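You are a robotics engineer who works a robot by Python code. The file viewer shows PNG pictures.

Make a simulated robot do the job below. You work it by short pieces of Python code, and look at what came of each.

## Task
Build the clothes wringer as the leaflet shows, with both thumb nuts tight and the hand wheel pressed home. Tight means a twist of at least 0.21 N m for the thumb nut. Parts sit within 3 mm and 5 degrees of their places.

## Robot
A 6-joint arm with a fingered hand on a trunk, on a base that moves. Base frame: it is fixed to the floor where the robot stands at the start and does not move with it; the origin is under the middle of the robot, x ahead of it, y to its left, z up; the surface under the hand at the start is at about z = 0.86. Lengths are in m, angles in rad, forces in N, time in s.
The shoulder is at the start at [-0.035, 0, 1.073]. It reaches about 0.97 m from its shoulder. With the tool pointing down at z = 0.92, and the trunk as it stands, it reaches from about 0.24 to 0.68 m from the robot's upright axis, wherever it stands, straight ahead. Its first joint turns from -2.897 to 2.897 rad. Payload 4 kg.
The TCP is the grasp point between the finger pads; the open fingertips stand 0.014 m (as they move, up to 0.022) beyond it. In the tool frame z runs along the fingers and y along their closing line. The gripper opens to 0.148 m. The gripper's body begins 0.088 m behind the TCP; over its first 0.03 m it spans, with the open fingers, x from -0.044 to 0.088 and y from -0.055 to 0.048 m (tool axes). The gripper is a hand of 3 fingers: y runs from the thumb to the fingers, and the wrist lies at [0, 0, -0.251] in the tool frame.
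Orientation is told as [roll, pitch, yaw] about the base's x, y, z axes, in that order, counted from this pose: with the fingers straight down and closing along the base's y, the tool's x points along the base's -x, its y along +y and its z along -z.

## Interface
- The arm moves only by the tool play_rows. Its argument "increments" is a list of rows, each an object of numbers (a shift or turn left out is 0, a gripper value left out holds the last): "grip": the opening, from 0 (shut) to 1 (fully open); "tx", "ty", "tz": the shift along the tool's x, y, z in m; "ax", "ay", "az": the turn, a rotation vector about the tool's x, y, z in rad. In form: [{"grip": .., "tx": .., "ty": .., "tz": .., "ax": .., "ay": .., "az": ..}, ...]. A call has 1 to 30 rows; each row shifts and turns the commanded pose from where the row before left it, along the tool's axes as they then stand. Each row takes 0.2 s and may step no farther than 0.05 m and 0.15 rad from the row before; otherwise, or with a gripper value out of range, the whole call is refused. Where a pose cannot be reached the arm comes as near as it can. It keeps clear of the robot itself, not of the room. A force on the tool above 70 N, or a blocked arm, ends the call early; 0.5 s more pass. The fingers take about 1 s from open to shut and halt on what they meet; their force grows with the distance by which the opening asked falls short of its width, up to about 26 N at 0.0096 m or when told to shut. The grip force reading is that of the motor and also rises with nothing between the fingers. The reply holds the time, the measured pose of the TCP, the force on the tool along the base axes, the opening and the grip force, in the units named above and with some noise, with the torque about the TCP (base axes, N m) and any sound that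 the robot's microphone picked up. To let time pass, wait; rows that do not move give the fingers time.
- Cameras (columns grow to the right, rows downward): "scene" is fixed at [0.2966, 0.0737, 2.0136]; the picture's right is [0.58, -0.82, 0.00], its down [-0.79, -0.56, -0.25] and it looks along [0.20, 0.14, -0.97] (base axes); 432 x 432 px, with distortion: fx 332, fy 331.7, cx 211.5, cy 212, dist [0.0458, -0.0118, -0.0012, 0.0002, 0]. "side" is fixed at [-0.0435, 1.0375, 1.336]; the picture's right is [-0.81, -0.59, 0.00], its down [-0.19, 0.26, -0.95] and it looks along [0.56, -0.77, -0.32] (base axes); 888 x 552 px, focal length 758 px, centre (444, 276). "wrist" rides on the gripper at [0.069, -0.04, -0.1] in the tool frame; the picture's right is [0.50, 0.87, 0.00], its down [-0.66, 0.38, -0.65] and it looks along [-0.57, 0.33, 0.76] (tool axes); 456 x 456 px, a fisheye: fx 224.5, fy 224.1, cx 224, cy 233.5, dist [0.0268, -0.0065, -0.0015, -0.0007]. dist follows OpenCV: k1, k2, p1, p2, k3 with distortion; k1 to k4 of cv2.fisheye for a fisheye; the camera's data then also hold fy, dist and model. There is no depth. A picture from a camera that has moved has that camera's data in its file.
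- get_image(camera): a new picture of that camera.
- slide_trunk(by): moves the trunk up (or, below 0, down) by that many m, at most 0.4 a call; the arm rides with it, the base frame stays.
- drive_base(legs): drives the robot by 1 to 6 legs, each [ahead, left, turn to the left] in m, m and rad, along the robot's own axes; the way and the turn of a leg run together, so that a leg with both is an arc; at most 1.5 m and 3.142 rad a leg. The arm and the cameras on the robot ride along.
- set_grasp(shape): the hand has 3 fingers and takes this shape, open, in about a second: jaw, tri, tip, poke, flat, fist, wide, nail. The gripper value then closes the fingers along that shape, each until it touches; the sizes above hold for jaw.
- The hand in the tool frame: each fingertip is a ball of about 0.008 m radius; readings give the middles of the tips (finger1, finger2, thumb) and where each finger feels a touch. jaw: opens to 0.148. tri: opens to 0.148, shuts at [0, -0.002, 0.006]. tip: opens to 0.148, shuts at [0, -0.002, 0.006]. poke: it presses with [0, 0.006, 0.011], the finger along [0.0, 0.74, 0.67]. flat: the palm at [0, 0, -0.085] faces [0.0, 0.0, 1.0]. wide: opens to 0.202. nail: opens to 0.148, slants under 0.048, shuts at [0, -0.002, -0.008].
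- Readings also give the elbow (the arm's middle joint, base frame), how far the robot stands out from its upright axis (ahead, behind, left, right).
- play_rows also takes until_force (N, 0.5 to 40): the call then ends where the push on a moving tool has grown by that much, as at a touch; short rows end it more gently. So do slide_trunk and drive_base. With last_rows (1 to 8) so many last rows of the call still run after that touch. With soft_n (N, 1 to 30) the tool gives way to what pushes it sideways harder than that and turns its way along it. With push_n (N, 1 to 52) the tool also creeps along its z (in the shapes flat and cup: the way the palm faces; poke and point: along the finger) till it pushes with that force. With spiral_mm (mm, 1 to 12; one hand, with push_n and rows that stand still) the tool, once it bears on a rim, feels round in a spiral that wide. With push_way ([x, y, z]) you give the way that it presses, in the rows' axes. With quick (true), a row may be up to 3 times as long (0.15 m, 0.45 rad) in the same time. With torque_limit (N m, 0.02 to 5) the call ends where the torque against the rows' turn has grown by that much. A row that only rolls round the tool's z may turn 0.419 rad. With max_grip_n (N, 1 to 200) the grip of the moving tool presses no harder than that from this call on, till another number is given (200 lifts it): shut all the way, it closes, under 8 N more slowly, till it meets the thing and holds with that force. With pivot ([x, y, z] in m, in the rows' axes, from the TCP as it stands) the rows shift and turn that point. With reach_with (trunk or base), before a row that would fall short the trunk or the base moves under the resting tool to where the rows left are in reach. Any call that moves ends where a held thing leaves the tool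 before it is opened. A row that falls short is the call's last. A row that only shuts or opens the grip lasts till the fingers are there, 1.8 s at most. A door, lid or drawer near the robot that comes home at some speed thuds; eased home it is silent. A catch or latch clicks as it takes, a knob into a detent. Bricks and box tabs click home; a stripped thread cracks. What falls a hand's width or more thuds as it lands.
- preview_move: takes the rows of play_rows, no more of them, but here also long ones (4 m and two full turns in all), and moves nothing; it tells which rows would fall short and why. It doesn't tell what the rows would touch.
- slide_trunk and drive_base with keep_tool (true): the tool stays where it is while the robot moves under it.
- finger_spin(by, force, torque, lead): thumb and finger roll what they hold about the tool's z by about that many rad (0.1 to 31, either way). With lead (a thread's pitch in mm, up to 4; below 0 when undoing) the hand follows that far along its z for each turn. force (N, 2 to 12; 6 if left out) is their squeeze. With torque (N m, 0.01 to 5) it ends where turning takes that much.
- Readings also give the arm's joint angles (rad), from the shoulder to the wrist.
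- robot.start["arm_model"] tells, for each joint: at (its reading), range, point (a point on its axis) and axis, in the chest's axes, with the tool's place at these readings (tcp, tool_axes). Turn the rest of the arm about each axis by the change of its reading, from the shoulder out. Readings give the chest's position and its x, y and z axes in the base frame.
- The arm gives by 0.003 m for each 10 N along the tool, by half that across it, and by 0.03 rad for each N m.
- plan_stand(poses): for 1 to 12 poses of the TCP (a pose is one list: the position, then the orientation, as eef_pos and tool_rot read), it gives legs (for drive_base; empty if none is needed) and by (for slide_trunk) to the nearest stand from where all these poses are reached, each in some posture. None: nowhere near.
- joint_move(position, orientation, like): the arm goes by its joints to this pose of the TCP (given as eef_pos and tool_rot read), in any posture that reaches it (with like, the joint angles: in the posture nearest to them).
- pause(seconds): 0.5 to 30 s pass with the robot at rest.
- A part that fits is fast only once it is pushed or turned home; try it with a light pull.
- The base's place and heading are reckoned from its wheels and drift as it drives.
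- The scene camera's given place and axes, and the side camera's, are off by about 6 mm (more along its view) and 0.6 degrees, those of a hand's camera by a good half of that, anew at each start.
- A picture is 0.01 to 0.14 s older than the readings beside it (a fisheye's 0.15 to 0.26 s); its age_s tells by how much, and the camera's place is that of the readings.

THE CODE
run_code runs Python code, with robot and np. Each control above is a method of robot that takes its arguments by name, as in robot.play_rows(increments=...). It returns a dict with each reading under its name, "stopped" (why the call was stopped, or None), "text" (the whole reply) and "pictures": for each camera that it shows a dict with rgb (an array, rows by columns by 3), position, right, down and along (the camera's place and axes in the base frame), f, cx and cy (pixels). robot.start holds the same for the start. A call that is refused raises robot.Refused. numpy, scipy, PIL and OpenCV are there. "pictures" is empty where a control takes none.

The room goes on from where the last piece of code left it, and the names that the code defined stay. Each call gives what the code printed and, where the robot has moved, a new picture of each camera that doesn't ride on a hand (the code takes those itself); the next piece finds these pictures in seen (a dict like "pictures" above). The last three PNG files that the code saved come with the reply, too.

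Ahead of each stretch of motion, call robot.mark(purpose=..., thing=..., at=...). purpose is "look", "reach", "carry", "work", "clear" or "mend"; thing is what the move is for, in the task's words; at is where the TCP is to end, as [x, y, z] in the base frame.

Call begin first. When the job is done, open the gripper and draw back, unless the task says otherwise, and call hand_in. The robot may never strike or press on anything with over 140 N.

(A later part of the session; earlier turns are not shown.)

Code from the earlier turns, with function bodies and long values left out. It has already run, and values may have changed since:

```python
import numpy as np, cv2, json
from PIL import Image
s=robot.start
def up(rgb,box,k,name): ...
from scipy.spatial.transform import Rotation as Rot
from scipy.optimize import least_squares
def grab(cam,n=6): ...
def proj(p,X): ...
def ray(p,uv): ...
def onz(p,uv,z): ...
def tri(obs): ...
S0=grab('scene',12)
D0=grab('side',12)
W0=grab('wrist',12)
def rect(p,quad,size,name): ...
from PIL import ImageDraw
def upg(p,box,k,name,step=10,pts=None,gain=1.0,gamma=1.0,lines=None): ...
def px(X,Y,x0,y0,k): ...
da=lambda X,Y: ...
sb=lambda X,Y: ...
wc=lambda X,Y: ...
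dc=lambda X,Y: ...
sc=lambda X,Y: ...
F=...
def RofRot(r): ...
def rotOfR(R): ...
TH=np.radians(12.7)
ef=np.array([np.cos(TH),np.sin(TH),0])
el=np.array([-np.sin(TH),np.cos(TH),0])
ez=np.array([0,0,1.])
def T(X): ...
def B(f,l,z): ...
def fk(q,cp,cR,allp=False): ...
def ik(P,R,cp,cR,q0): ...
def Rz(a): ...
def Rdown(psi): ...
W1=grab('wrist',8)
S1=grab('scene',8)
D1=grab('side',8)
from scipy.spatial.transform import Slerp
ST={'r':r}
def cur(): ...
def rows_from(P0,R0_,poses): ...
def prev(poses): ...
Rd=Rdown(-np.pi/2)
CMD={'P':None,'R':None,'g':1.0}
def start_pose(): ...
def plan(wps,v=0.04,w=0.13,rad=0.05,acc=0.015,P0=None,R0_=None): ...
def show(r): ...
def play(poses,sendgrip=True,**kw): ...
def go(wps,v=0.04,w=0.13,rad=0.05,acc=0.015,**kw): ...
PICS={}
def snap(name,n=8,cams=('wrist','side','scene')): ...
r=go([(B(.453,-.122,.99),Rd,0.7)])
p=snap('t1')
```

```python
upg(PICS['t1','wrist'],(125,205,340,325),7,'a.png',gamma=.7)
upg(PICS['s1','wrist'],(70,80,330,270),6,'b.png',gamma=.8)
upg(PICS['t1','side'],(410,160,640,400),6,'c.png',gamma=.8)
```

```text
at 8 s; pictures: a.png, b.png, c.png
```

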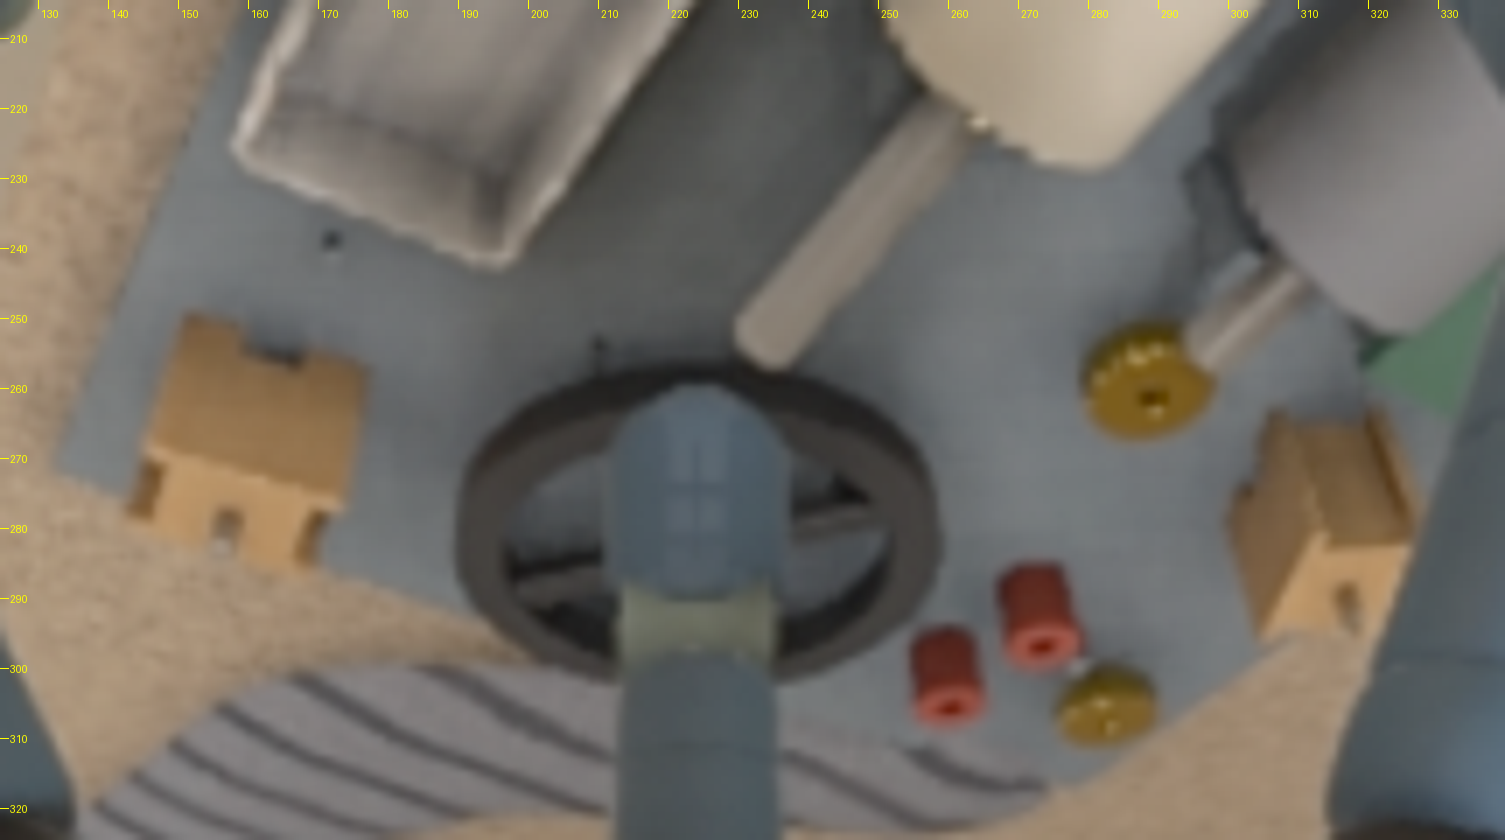

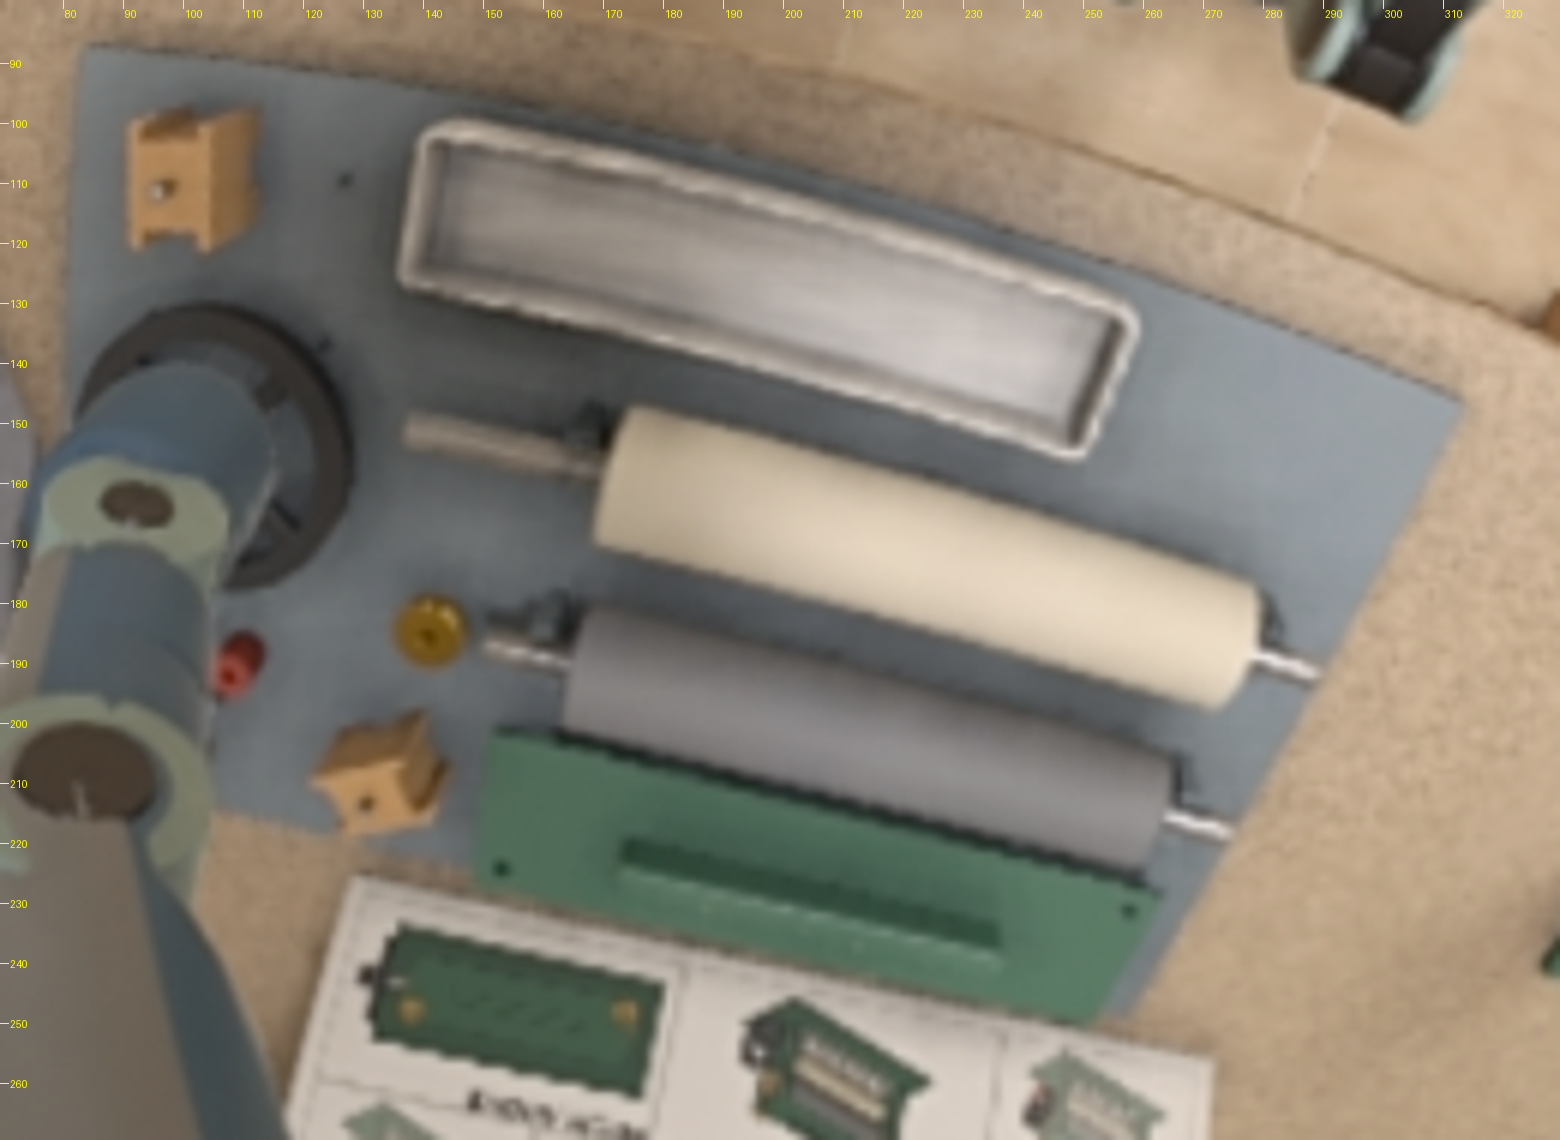

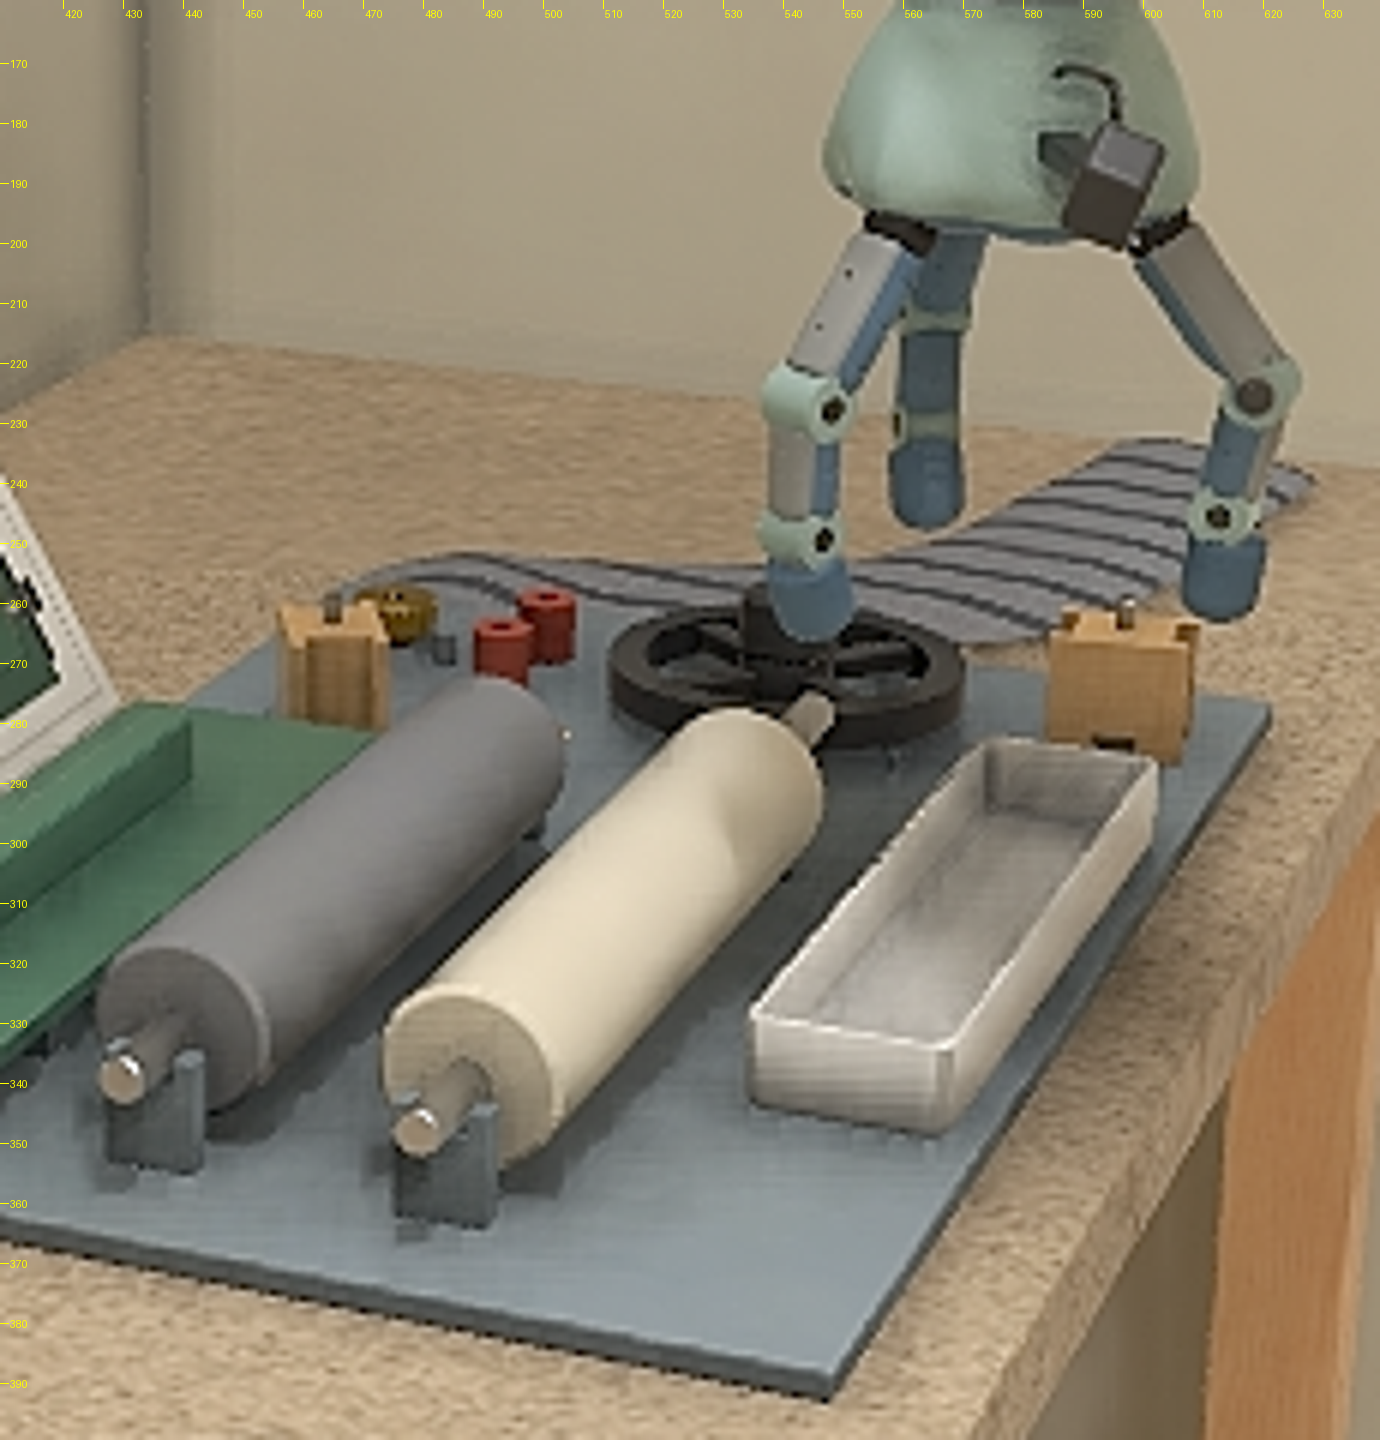

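```python
OBS=[]  # (pic key, point name, uv, sigma)
def add(key,conv,d,sig=0.5):
    for n,xy in d.items():
        OBS[:]=[o for o in OBS if not(o[0]==key and o[1]==n)]
        OBS.append((key,n,np.array(conv(*xy),float),sig))
cv=lambda x0,y0,k:(lambda X,Y:px(X,Y,x0,y0,k))
idn=lambda X,Y:(X,Y)
add(('t1','wrist'),cv(125,205,7),dict(mat_RF=(53,470),peg1=(331,240),nut1=(1153,398),red1=(1042,645),red2=(950,707),blk1_pin=(223,545),blk2_pin=(1353,625),nut2=(1108,714)))
add(('t1','wrist'),cv(0,0,3),dict(holeL=(1351,376),leaf_nutL=(1190,768)))
add(('s1','wrist'),cv(70,80,6),dict(mat_RF=(86,42),mat_LF=(1466,401),peg1=(346,180),nut1=(429,636),red1=(229,676),blk1_pin=(156,192),blk2_pin=(361,812),holeL=(1129,911),holeR=(502,869),leaf_nutL=(625,1012),leaf_nutR=(411,1010),cream_L=(1322,676),grey_L=(1234,833),leaf_BL=(1214,1059),leaf_BR=(353,876)))
KD=('t1','side');KS=('s1','scene')
add(KD,cv(410,160,6),dict(mat_RF=(1272,704),mat_LF=(830,1378),red1=(502,626),red2=(548,597),blk1_pin=(1127,602),blk2_pin=(332,596),cream_L=(416,1131),grey_L=(122,1079),nut2=(397,598),wheel=(783,595)))
add(KD,dc,dict(holeL=(302,579),leaf_nutL=(250,314),leaf_nutR=(337,189)))
add(KS,sc,dict(mat_LF=(27,868),mat_RF=(724,1167),cream_L=(110,735),grey_L=(152,634),holeL=(208,573),holeR=(578,639),nut2=(775,745),red2=(766,815),leaf_nutL=(521,527),leaf_nutR=(662,552),leaf_BL=(141,424),leaf_BR=(690,629)),0.6)
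add(KS,cv(220,200,9),dict(blk1_pin=(940,860),blk2_pin=(897,192),red1=(1022,345),nut1=(787,351),wheel=(998,578)),0.5)
for k in ['Lb_out_back','Lb_in_back','Lb_in_front','Lb_out_front','Lf_in_front','Rf_out_front','Rf_in_front','R_bot_out_front','base_R_front','leaf_TL','leaf_TR']:
    add(KD,idn,{k:F[k][0][1]},.6);add(KS,idn,{k:F[k][1][1]},.7)
add(KD,idn,dict(shelf_t=(104,15),shelf_b=(108.5,47.5),leaf_BL=(312,363)),.8);add(KS,idn,dict(shelf_t=(23.5,70),shelf_b=(28,75.5)),.6)
TOBS=[] # (key, tool-frame point, uv, sigma)
CAL={'wrist':np.zeros(6),'side':np.zeros(6),'scene':np.zeros(6)}
PADJ={}
def camof(p):
    return 'wrist' if p.get('model')=='fisheye' else ('scene' if p.get('model')=='radial' else 'side')
def cal(p,c=None,adj=None):
    if isinstance(p,tuple):
        if adj is None: adj=PADJ.get(p)
        p=PICS[p]
    if c is None: c=CAL[camof(p)]
    if adj is not None: c=c+adj
    M=np.stack([p['right'],p['down'],p['along']],1);U,_,Vt=np.linalg.svd(M);M=U@Vt
    q=dict(p);q['position']=np.array(p['position'])+M@c[:3];M=M@Rot.from_rotvec(c[3:]).as_matrix()
    q['right'],q['down'],q['along']=M.T;return q
PT={}
def ba(verbose=True,extra=None):
    names=sorted({o[1] for o in OBS});names=[n for n in names if sum(o[1]==n for o in OBS)>=2]
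    X0=[PT[n] if n in PT else tri([(cal(o[0]),o[2]) for o in OBS if o[1]==n])[0] for n in names]
    keys=sorted({o[0] for o in OBS}|{o[0] for o in TOBS});wk=[k for k in keys if k[1]=='wrist']
    ix={n:i for i,n in enumerate(names)}
    grp={k:[o for o in OBS if o[0]==k and o[1] in ix] for k in keys}
    def unpack(x): return {'wrist':x[:6],'side':x[6:12],'scene':x[12:18]},{k:x[18+6*i:24+6*i] for i,k in enumerate(wk)},x[18+6*len(wk):].reshape(-1,3)
    def res(x,det=False):
        C,A,X=unpack(x);out=[];D=[]
        for k in keys:
            q=cal(PICS[k],C[k[1]],A.get(k))
            g=grp[k]
            if g:
                e=proj(q,X[[ix[o[1]] for o in g]])-np.array([o[2] for o in g]);out.append((e/np.array([o[3] for o in g])[:,None]).ravel())
                if det: D+=[(k,o[1],ee) for o,ee in zip(g,e)]
            g=[o for o in TOBS if o[0]==k]
            if g:
                q2=cal(PICS[k],C[k[1]]) if k[1]=='wrist' else q
                e=proj(q2,[PICS[k]['tcp']+PICS[k]['R']@o[1] for o in g])-np.array([o[2] for o in g]);out.append((e/np.array([o[3] for o in g])[:,None]).ravel())
                if det: D+=[(k,'tool',ee) for o,ee in zip(g,e)]
        if det: return D
        out+=[C['wrist']/np.r_[[.0025]*3,[.005]*3],C['side']/np.r_[.005,.005,.009,[.008]*3],C['scene']/np.r_[.005,.005,.009,[.008]*3]]
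        out+=[A[k]/np.r_[[.0003]*3,[.001]*3] for k in wk]
        if extra: out.append(np.array(extra({n:X[i] for n,i in ix.items()})))
        return np.concatenate(out)
    x0=np.r_[CAL['wrist'],CAL['side'],CAL['scene'],np.concatenate([PADJ.get(k,np.zeros(6)) for k in wk]),np.ravel(X0)]
    o=least_squares(res,x0,loss='soft_l1',f_scale=2,x_scale=0.002)
    C,A,X=unpack(o.x);CAL.update(C);PADJ.update(A);PT.update({n:X[i] for n,i in ix.items()})
    cov=np.linalg.inv(o.J.T@o.J);sd=np.sqrt(np.diag(cov))
    print('rms',np.sqrt(np.mean(o.fun**2)).round(2));
    for i,c in enumerate(C): print(c,(C[c]*1000).round(1),'sd',(sd[6*i:6*i+6]*1000).round(1))
    if verbose:
        sx=sd[18+6*len(wk):].reshape(-1,3)
        for n,i in ix.items():
            if verbose is True or any(n.startswith(v) for v in verbose): print(n,T(X[i]),(sx[i]*1000).round(1))
    for k,n,e in res(o.x,True):
        if np.hypot(*e)>1.2: print('  big',k,n,e.round(1))
ba()
def sphere_outline(q,C,r):
    d=C-q['position'];L=np.linalg.norm(d);d=d/L;a=np.cross(d,[.3,.5,.8]);a/=np.linalg.norm(a);b=np.cross(d,a)
    t=np.linspace(0,2*np.pi,40)[:,None];rr=r*np.sqrt(1-r*r/L/L)
    return proj(q,C-d*r*r/L+rr*(np.cos(t)*a+np.sin(t)*b))
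def tipl(k,r=.008):
    q=cal(k);return [sphere_outline(q,q['tcp']+q['R']@t,r) for t in q['tips']]
upg(PICS['t1','wrist'],(90,140,360,310),5,'a.png',gamma=.7,lines=tipl(('t1','wrist')))
upg(PICS['t1','side'],(520,210,640,280),10,'b.png',gamma=.8,lines=tipl(('t1','side')))
upg(PICS['s1','side'],(520,80,660,150),10,'c.png',gamma=.8,lines=tipl(('s1','side')))
```

```text
Traceback (most recent call last):
  File "code14", line 72, in <module>
    ba()
    ~~^^
  File "code14", line 63, in ba
    cov=np.linalg.inv(o.J.T@o.J);sd=np.sqrt(np.diag(cov))
                      ^^^
AttributeError: J
at 8 s; pictures: none, as the robot has not moved
```

```python
import scipy.optimize as so
def least_squares(*a,**k):
    o=so.least_squares(*a,**k);o['J']=o.jac;return o
ba()
def sphere_outline(q,C,r):
    d=C-q['position'];L=np.linalg.norm(d);d=d/L;a=np.cross(d,[.3,.5,.8]);a/=np.linalg.norm(a);b=np.cross(d,a)
    t=np.linspace(0,2*np.pi,40)[:,None];rr=r*np.sqrt(1-r*r/L/L)
    return proj(q,C-d*r*r/L+rr*(np.cos(t)*a+np.sin(t)*b))
def tipl(k,r=.008):
    q=cal(k);return [sphere_outline(q,q['tcp']+q['R']@t,r) for t in q['tips']]
upg(PICS['t1','wrist'],(90,140,360,310),5,'a.png',gamma=.7,lines=tipl(('t1','wrist')))
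upg(PICS['t1','side'],(520,210,640,280),10,'b.png',gamma=.8,lines=tipl(('t1','side')))
upg(PICS['s1','side'],(520,80,660,150),10,'c.png',gamma=.8,lines=tipl(('s1','side')))
```

```text
rms 0.4
wrist [ 1.3 -1.9 -2.7 -4.6 -3.6  6.4] sd [1.3 2.  2.2 3.  3.4 3.5]
side [ 3.8  2.  -4.1 -7.5 -1.  -2.6] sd [4.  4.  5.5 3.  3.2 3.9]
scene [-0.5 -0.5  3.6  0.2 -8.3 -1. ] sd [4.2 4.  4.7 3.6 3.6 3.5]
Lb_in_back [0.608  0.5977 1.0396] [3.1 3.8 3.3]
Lb_in_front [0.5858 0.5958 1.0386] [3.  3.7 3.3]
Lb_out_back [0.6083 0.6171 1.0395] [3.1 3.8 3.3]
Lb_out_front [0.5853 0.6163 1.039 ] [3.1 3.8 3.3]
Lf_in_front [0.5296 0.5951 1.0388] [2.9 3.7 3.2]
R_bot_out_front [0.5318 0.3412 0.8674] [2.3 2.9 3.5]
Rf_in_front [0.5331 0.357  1.0388] [2.3 2.9 3. ]
Rf_out_front [0.533  0.3389 1.0386] [2.2 2.8 3. ]
base_R_front [0.4985 0.3075 0.8648] [2.2 2.8 3.5]
blk1_pin [ 0.4523 -0.3119  0.9077] [1.4 1.9 3.3]
blk2_pin [ 0.6791 -0.2219  0.9074] [2.1 1.6 3.4]
cream_L [0.5238 0.1091 0.8919] [1.3 1.5 3.2]
grey_L [0.5999 0.1089 0.8916] [1.5 1.7 3.2]
holeL [0.6587 0.0894 0.8803] [1.6 1.7 3.2]
holeR [ 0.7142 -0.1672  0.8806] [4.5 1.8 6.5]
leaf_BL [0.7553 0.1813 0.8551] [2.3 2.3 3.7]
leaf_BR [ 0.7608 -0.2406  0.8562] [5.1 2.2 6.7]
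leaf_TL [0.9071 0.1823 1.1164] [3.4 3.  3.3]
leaf_TR [ 0.9113 -0.2384  1.1155] [3.8 2.8 3.6]
leaf_nutL [ 0.7756 -0.1031  0.8854] [2.3 1.7 3.4]
leaf_nutR [ 0.7871 -0.197   0.9034] [2.6 2.  3.6]
mat_LF [0.4169 0.1265 0.8579] [1.3 1.5 3.2]
mat_RF [ 0.4157 -0.3725  0.8609] [1.5 2.3 3.5]
nut1 [ 0.6126 -0.2087  0.8773] [2.4 1.6 3.9]
nut2 [ 0.6941 -0.3165  0.8759] [2.6 2.3 3.7]
peg1 [ 0.4513 -0.2648  0.8617] [1.4 2.2 4.1]
red1 [ 0.6475 -0.2894  0.8812] [2.2 1.9 3.5]
red2 [ 0.6441 -0.324   0.8812] [2.4 2.3 3.6]
shelf_b [0.6103 0.6161 1.3136] [3.1 4.2 3.1]
shelf_t [0.6109 0.6155 1.3347] [3.1 4.3 3.1]
wheel [ 0.5579 -0.3022  0.8993] [2.  2.4 3.5]
at 8 s; pictures: a.png, b.png, c.png
```

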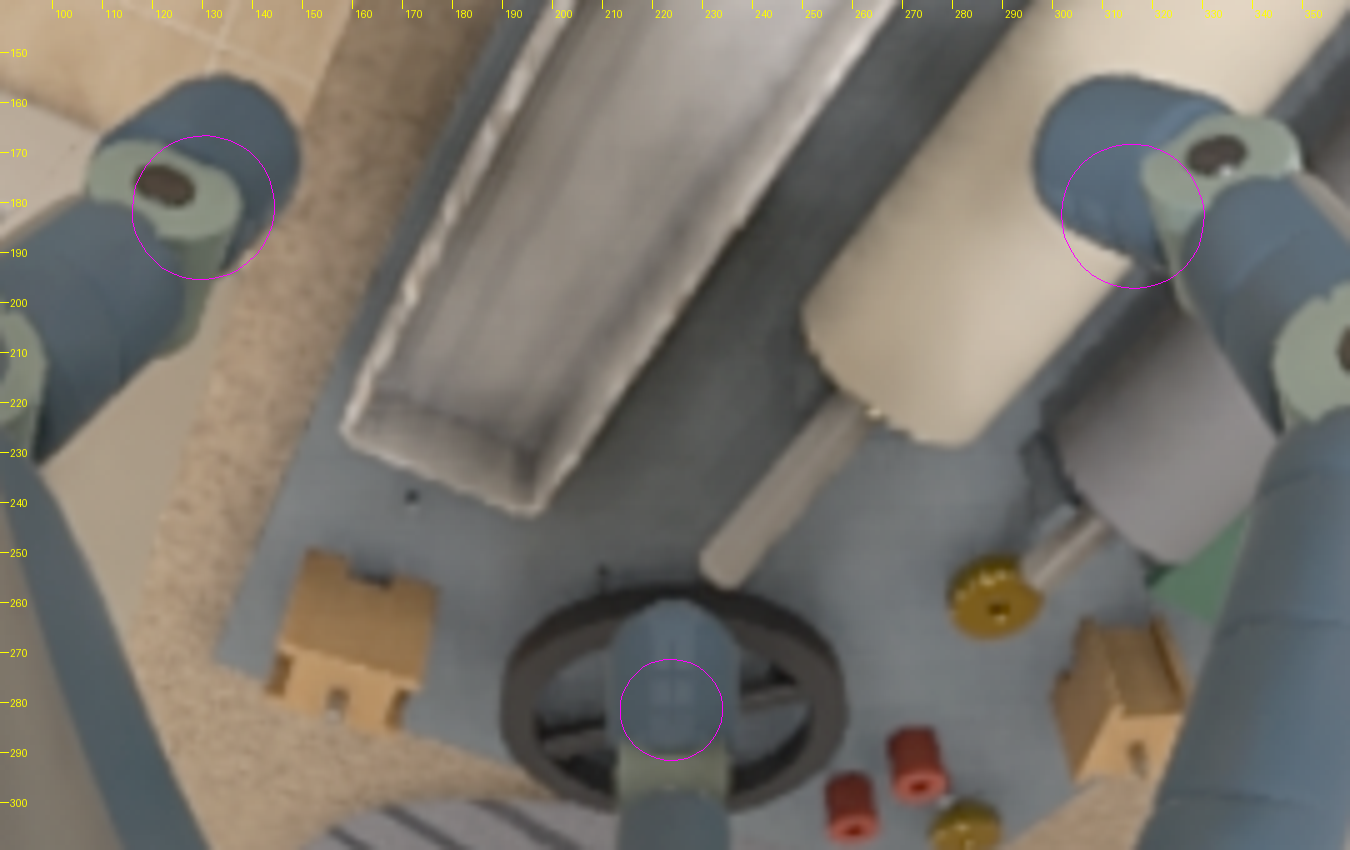

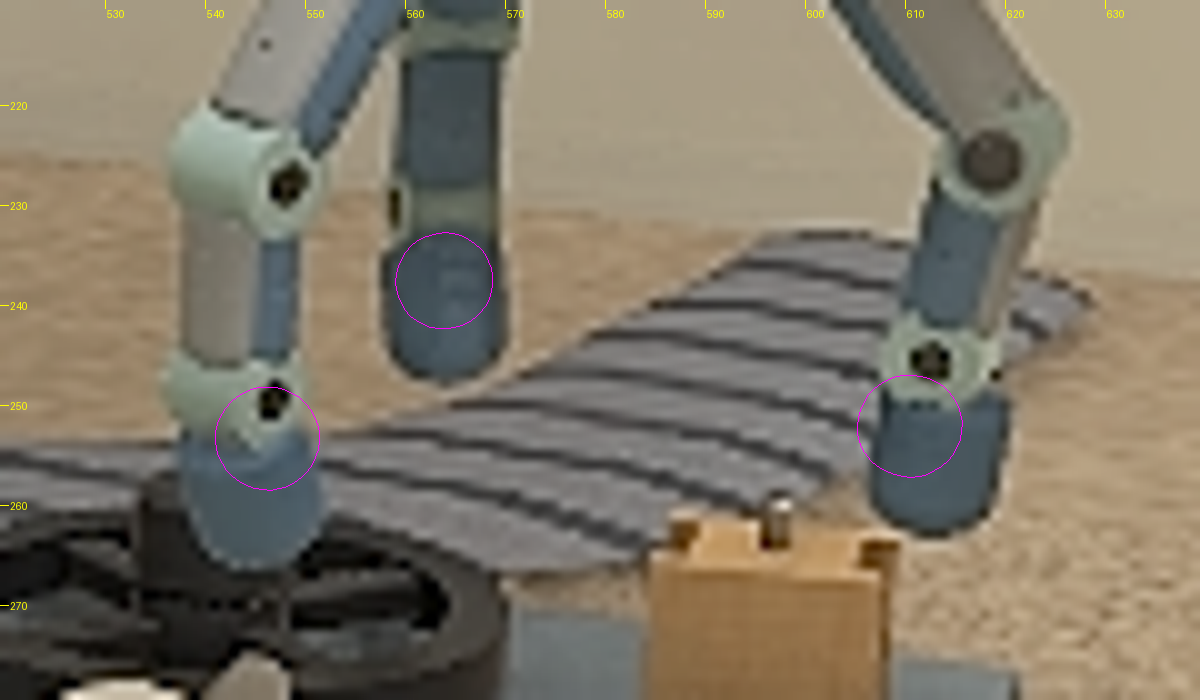

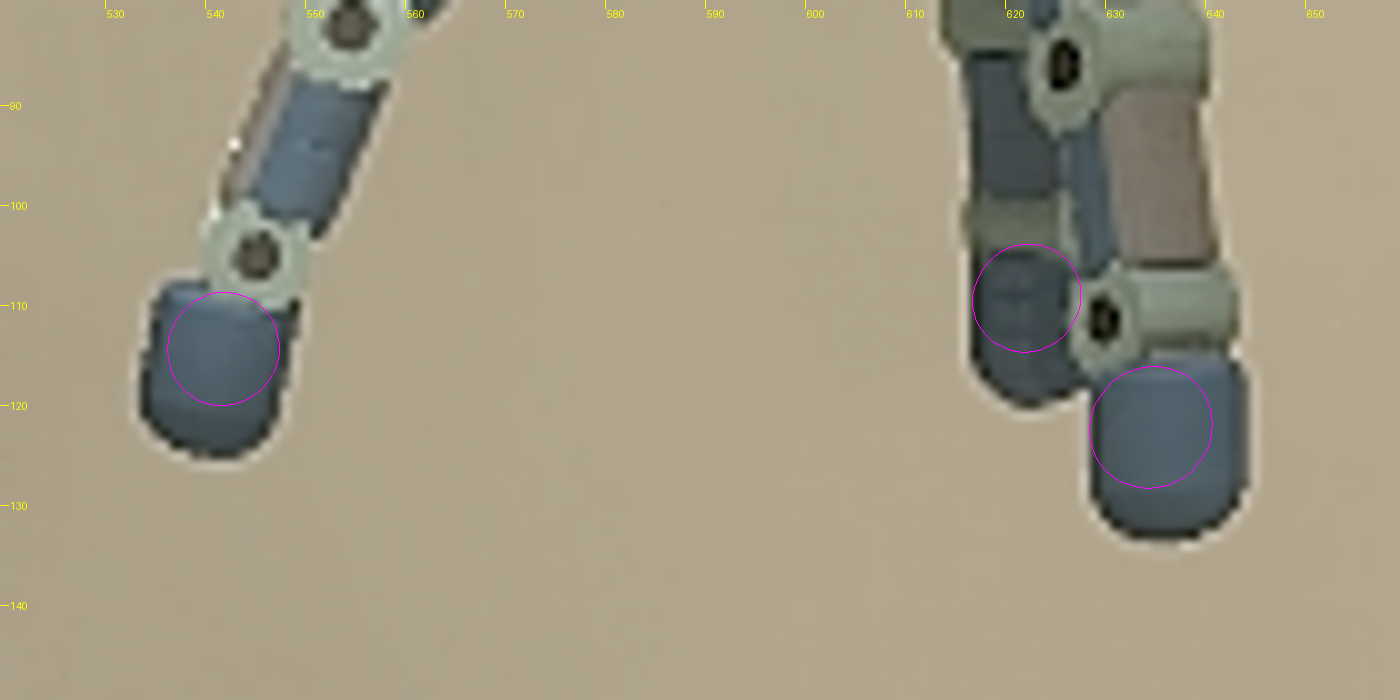

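```python
def plane_view(q,O,A,Bv,ar,br,res,name=None,gamma=.75,step=0.01,lines=None,gain=1.):
    """image columns along A (ar), rows along Bv (br) ; ranges may be descending"""
    if isinstance(q,tuple): q=cal(q)
    na=int(round(abs(ar[1]-ar[0])/res));nb=int(round(abs(br[1]-br[0])/res))
    a=ar[0]+(np.arange(na)+.5)*res*np.sign(ar[1]-ar[0]);b=br[0]+(np.arange(nb)+.5)*res*np.sign(br[1]-br[0])
    X=O+a[None,:,None]*A+b[:,None,None]*Bv
    uv=proj(q,X.reshape(-1,3)).reshape(nb,na,2).astype(np.float32)
    im=cv2.remap(q['rgbf'],uv[...,0],uv[...,1],cv2.INTER_CUBIC)
    im=Image.fromarray((255*np.clip(im*gain/255,0,1)**gamma).astype(np.uint8));d=ImageDraw.Draw(im)
    U=lambda x:abs(x-ar[0])/res if (x-ar[0])*(ar[1]-ar[0])>=0 else -abs(x-ar[0])/res
    V=lambda x:abs(x-br[0])/res if (x-br[0])*(br[1]-br[0])>=0 else -abs(x-br[0])/res
    xs=np.arange(np.ceil(min(ar)/step),max(ar)/step)*step;ys=np.arange(np.ceil(min(br)/step),max(br)/step)*step
    for x in xs: d.line([(U(x),0),(U(x),8)],fill=(255,255,0));d.text((U(x)+2,8),'%d'%round(x*1000),fill=(255,255,0))
    for y in ys: d.line([(0,V(y)),(8,V(y))],fill=(255,255,0));d.text((10,V(y)-5),'%d'%round(y*1000),fill=(255,255,0))
    for x in xs:
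        for y in ys: d.point([(U(x),V(y)),(U(x)+1,V(y)),(U(x),V(y)+1),(U(x)-1,V(y)),(U(x),V(y)-1)],fill=(0,255,255))
    for L in (lines or []): d.line([(U(x),V(y)) for x,y in L],fill=(255,0,255))
    if name: im.save(name)
    return im
def top(q,z,fr,lr,res,name=None,**k):
    # plan view as seen by the robot: columns run left->right (l falling), rows far->near (f falling)
    return plane_view(q,z*ez,el,ef,(max(lr),min(lr)),(max(fr),min(fr)),res,name,**k)
def stack(ims,name,horiz=False):
    if horiz:
        W=sum(i.width for i in ims)+4*len(ims);H=max(i.height for i in ims)
    else:
        W=max(i.width for i in ims);H=sum(i.height for i in ims)+4*len(ims)
    o=Image.new('RGB',(W,H));c=0
    for i in ims:
        o.paste(i,(c,0) if horiz else (0,c));c+=(i.width if horiz else i.height)+4
    o.save(name)
c3=cv(0,0,3);c7=cv(125,205,7);c6=cv(70,80,6);d6=cv(410,160,6)
for n,o in dict(LF=(c3(803,118),c6(1138,318),d6(950,1048)),LB=(c3(948,215),c6(1083,459),d6(752,1013)),RF=(c7(235,155),c6(430,122),d6(1158,760)),RB=(c7(506,266),c6(400,283),d6(986,740))).items():
    X,e=tri([(cal(('t1','wrist')),o[0]),(cal(('s1','wrist')),o[1]),(cal(KD),o[2])]);print(n,T(X),np.array(e).ravel())
stack([top(('t1','wrist'),.888,(.41,.50),(.03,-.25),.0002),top(('s1','wrist'),.888,(.41,.50),(.03,-.25),.0002)],'a.png')
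```

```text
LF [ 0.4259 -0.0032  0.8858] [-1.1 -0.9 -0.3  0.2 -0.5 -0.1]
LB [ 0.4764 -0.0025  0.8869] [-0.1 -0.   0.  -0.1 -0.2 -0.1]
RF [ 0.4234 -0.2311  0.8867] [-1.1 -0.2 -0.1  0.6 -0.1  0.2]
RB [ 0.4762 -0.2325  0.8856] [-0.8 -0.   0.1 -0.3 -0.9 -0.2]
at 8 s; pictures: a.png
```

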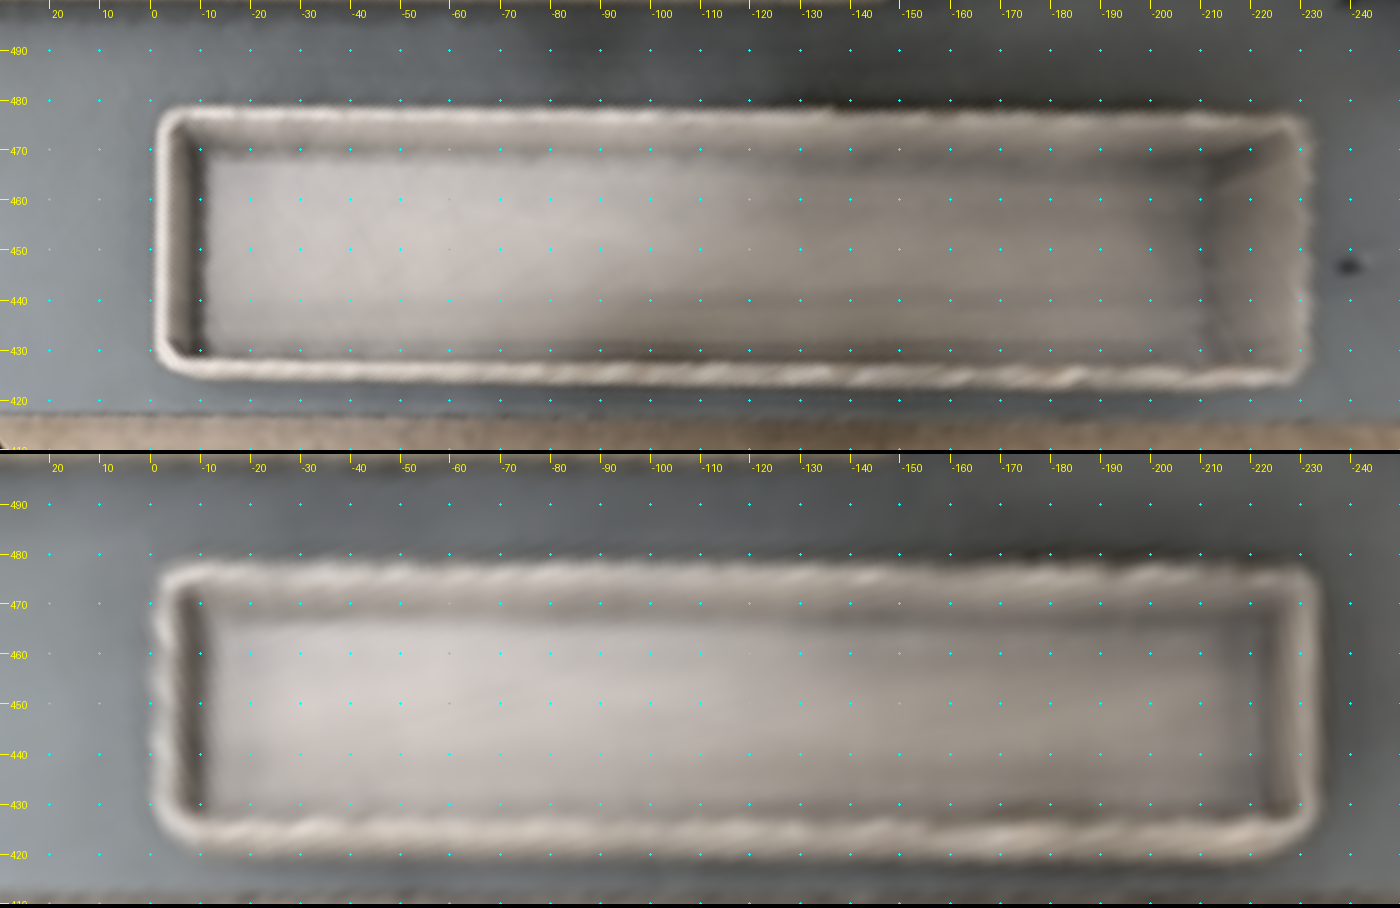

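```python
stack([top(('t1','wrist'),.892,(.48,.64),(.13,-.24),.00025),top(('s1','wrist'),.892,(.48,.64),(.13,-.24),.00025)],'a.png')
for k in (('t1','wrist'),('s1','wrist')): print(T(cal(k)['position']))
# end faces seen from the side camera
plane_view(KD,el*0.079,-ef,ez,(-.65,-.40),(.93,.84),.0002,'b.png')
```

```text
[ 0.4117 -0.0476  1.0907]
[ 0.3369 -0.1008  1.3067]
at 8 s; pictures: a.png, b.png
```

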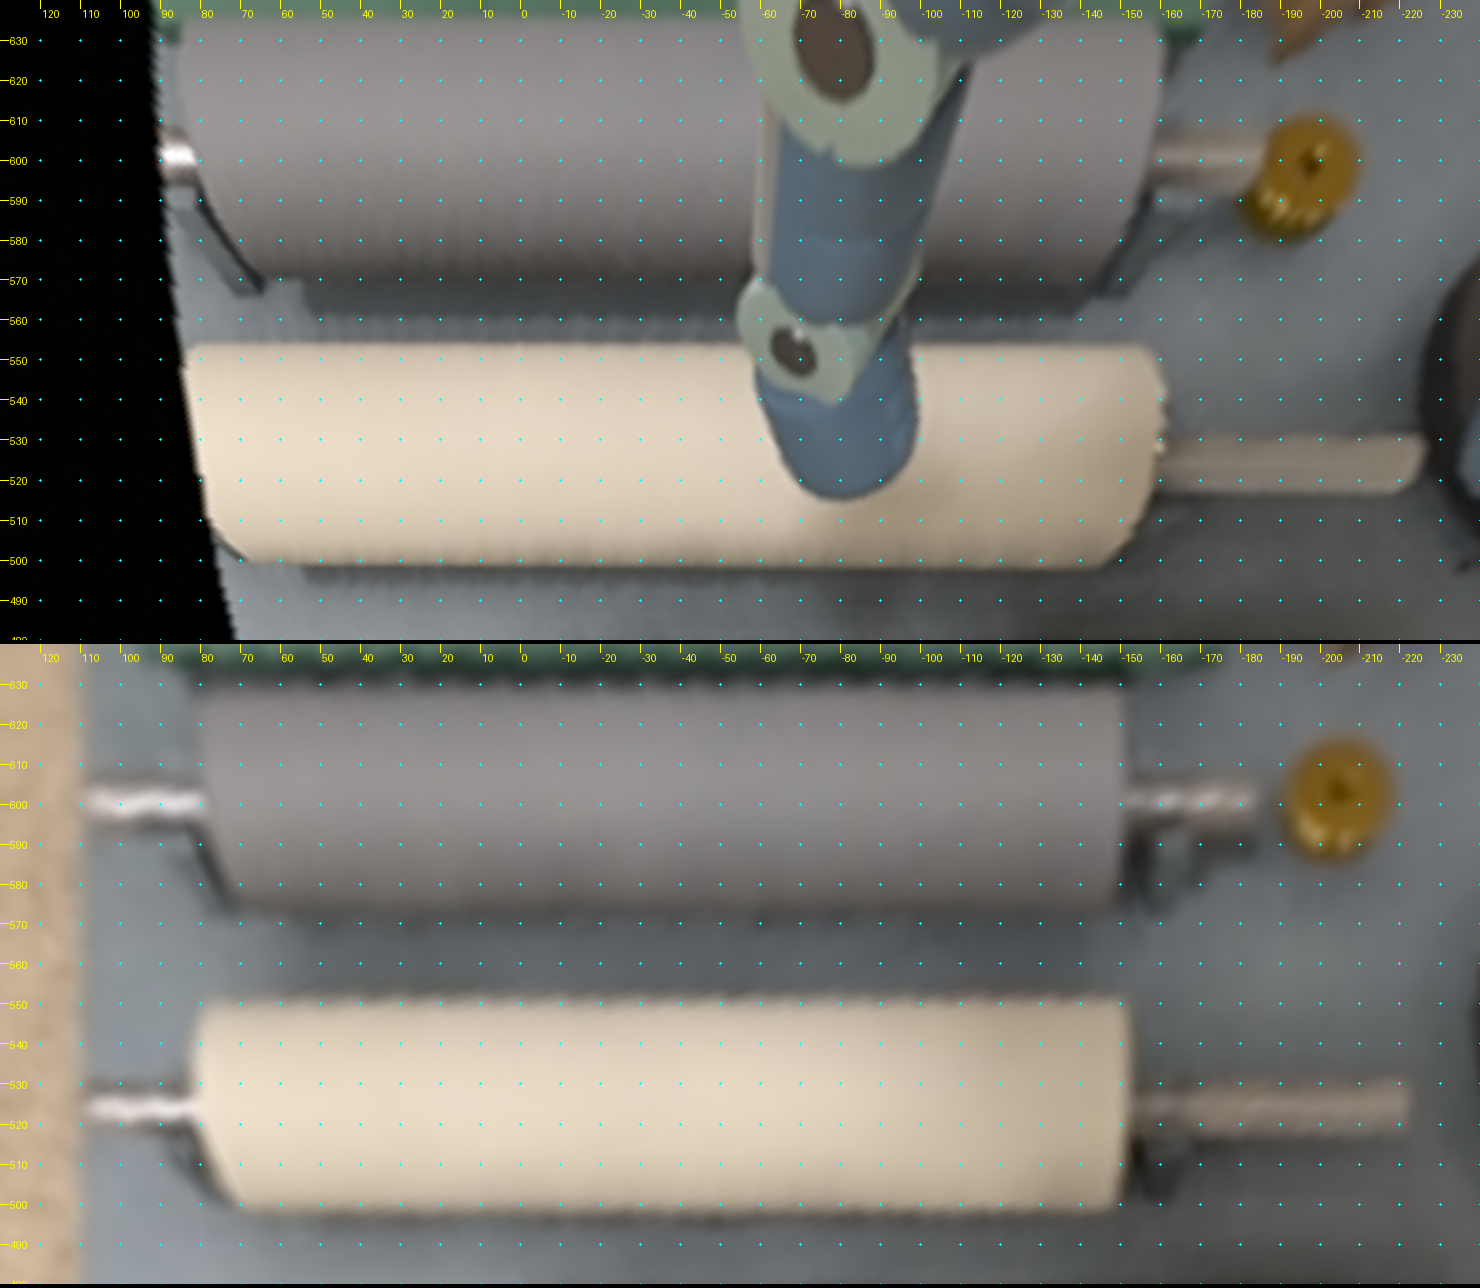

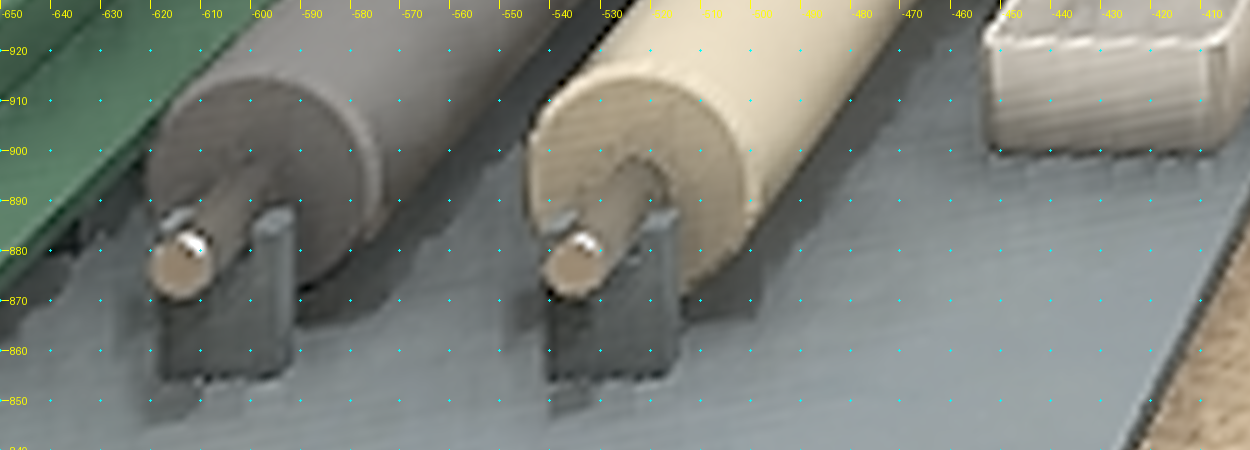

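```python
Rt=Rdown(-np.pi/2-np.radians(.4))
r=go([(B(.4625,-.117,.94),Rt,0.615),(B(.4625,-.117,.922),Rt,0.615)],v=.03)
p=snap('t2')
upg(p,(0,0,456,456),3,'c.png',step=20)
upg(PICS['t2','side'],(480,220,640,360),7,'b.png',gamma=.8,lines=tipl(('t2','side')))
```

```text
t 9.5 stopped None TCP(flz) [ 0.4617 -0.1149  0.9214] rot [ -0.17   0.17 -90.51] F(flz) [ 0.5 -0.6  0.2] M [-0.031 -0.003 -0.01 ]
   opening: 0.0906 | grasp_force: 0.1 | fingertips: [[0.0463, 0.0262, 0.0061], [-0.0449, 0.0261, 0.0055], [-0.0009, -0.0537, 0.0065]] | joint angles: [0.618, 0.119, 0.0, 2.232, 0.161, 0.661, -0.761] | joints allow a turn about the tool's z of: [3.665, -2.269] | trunk [-0.225, 0.092]
at 9 s; pictures: scene, side, c.png, b.png
```

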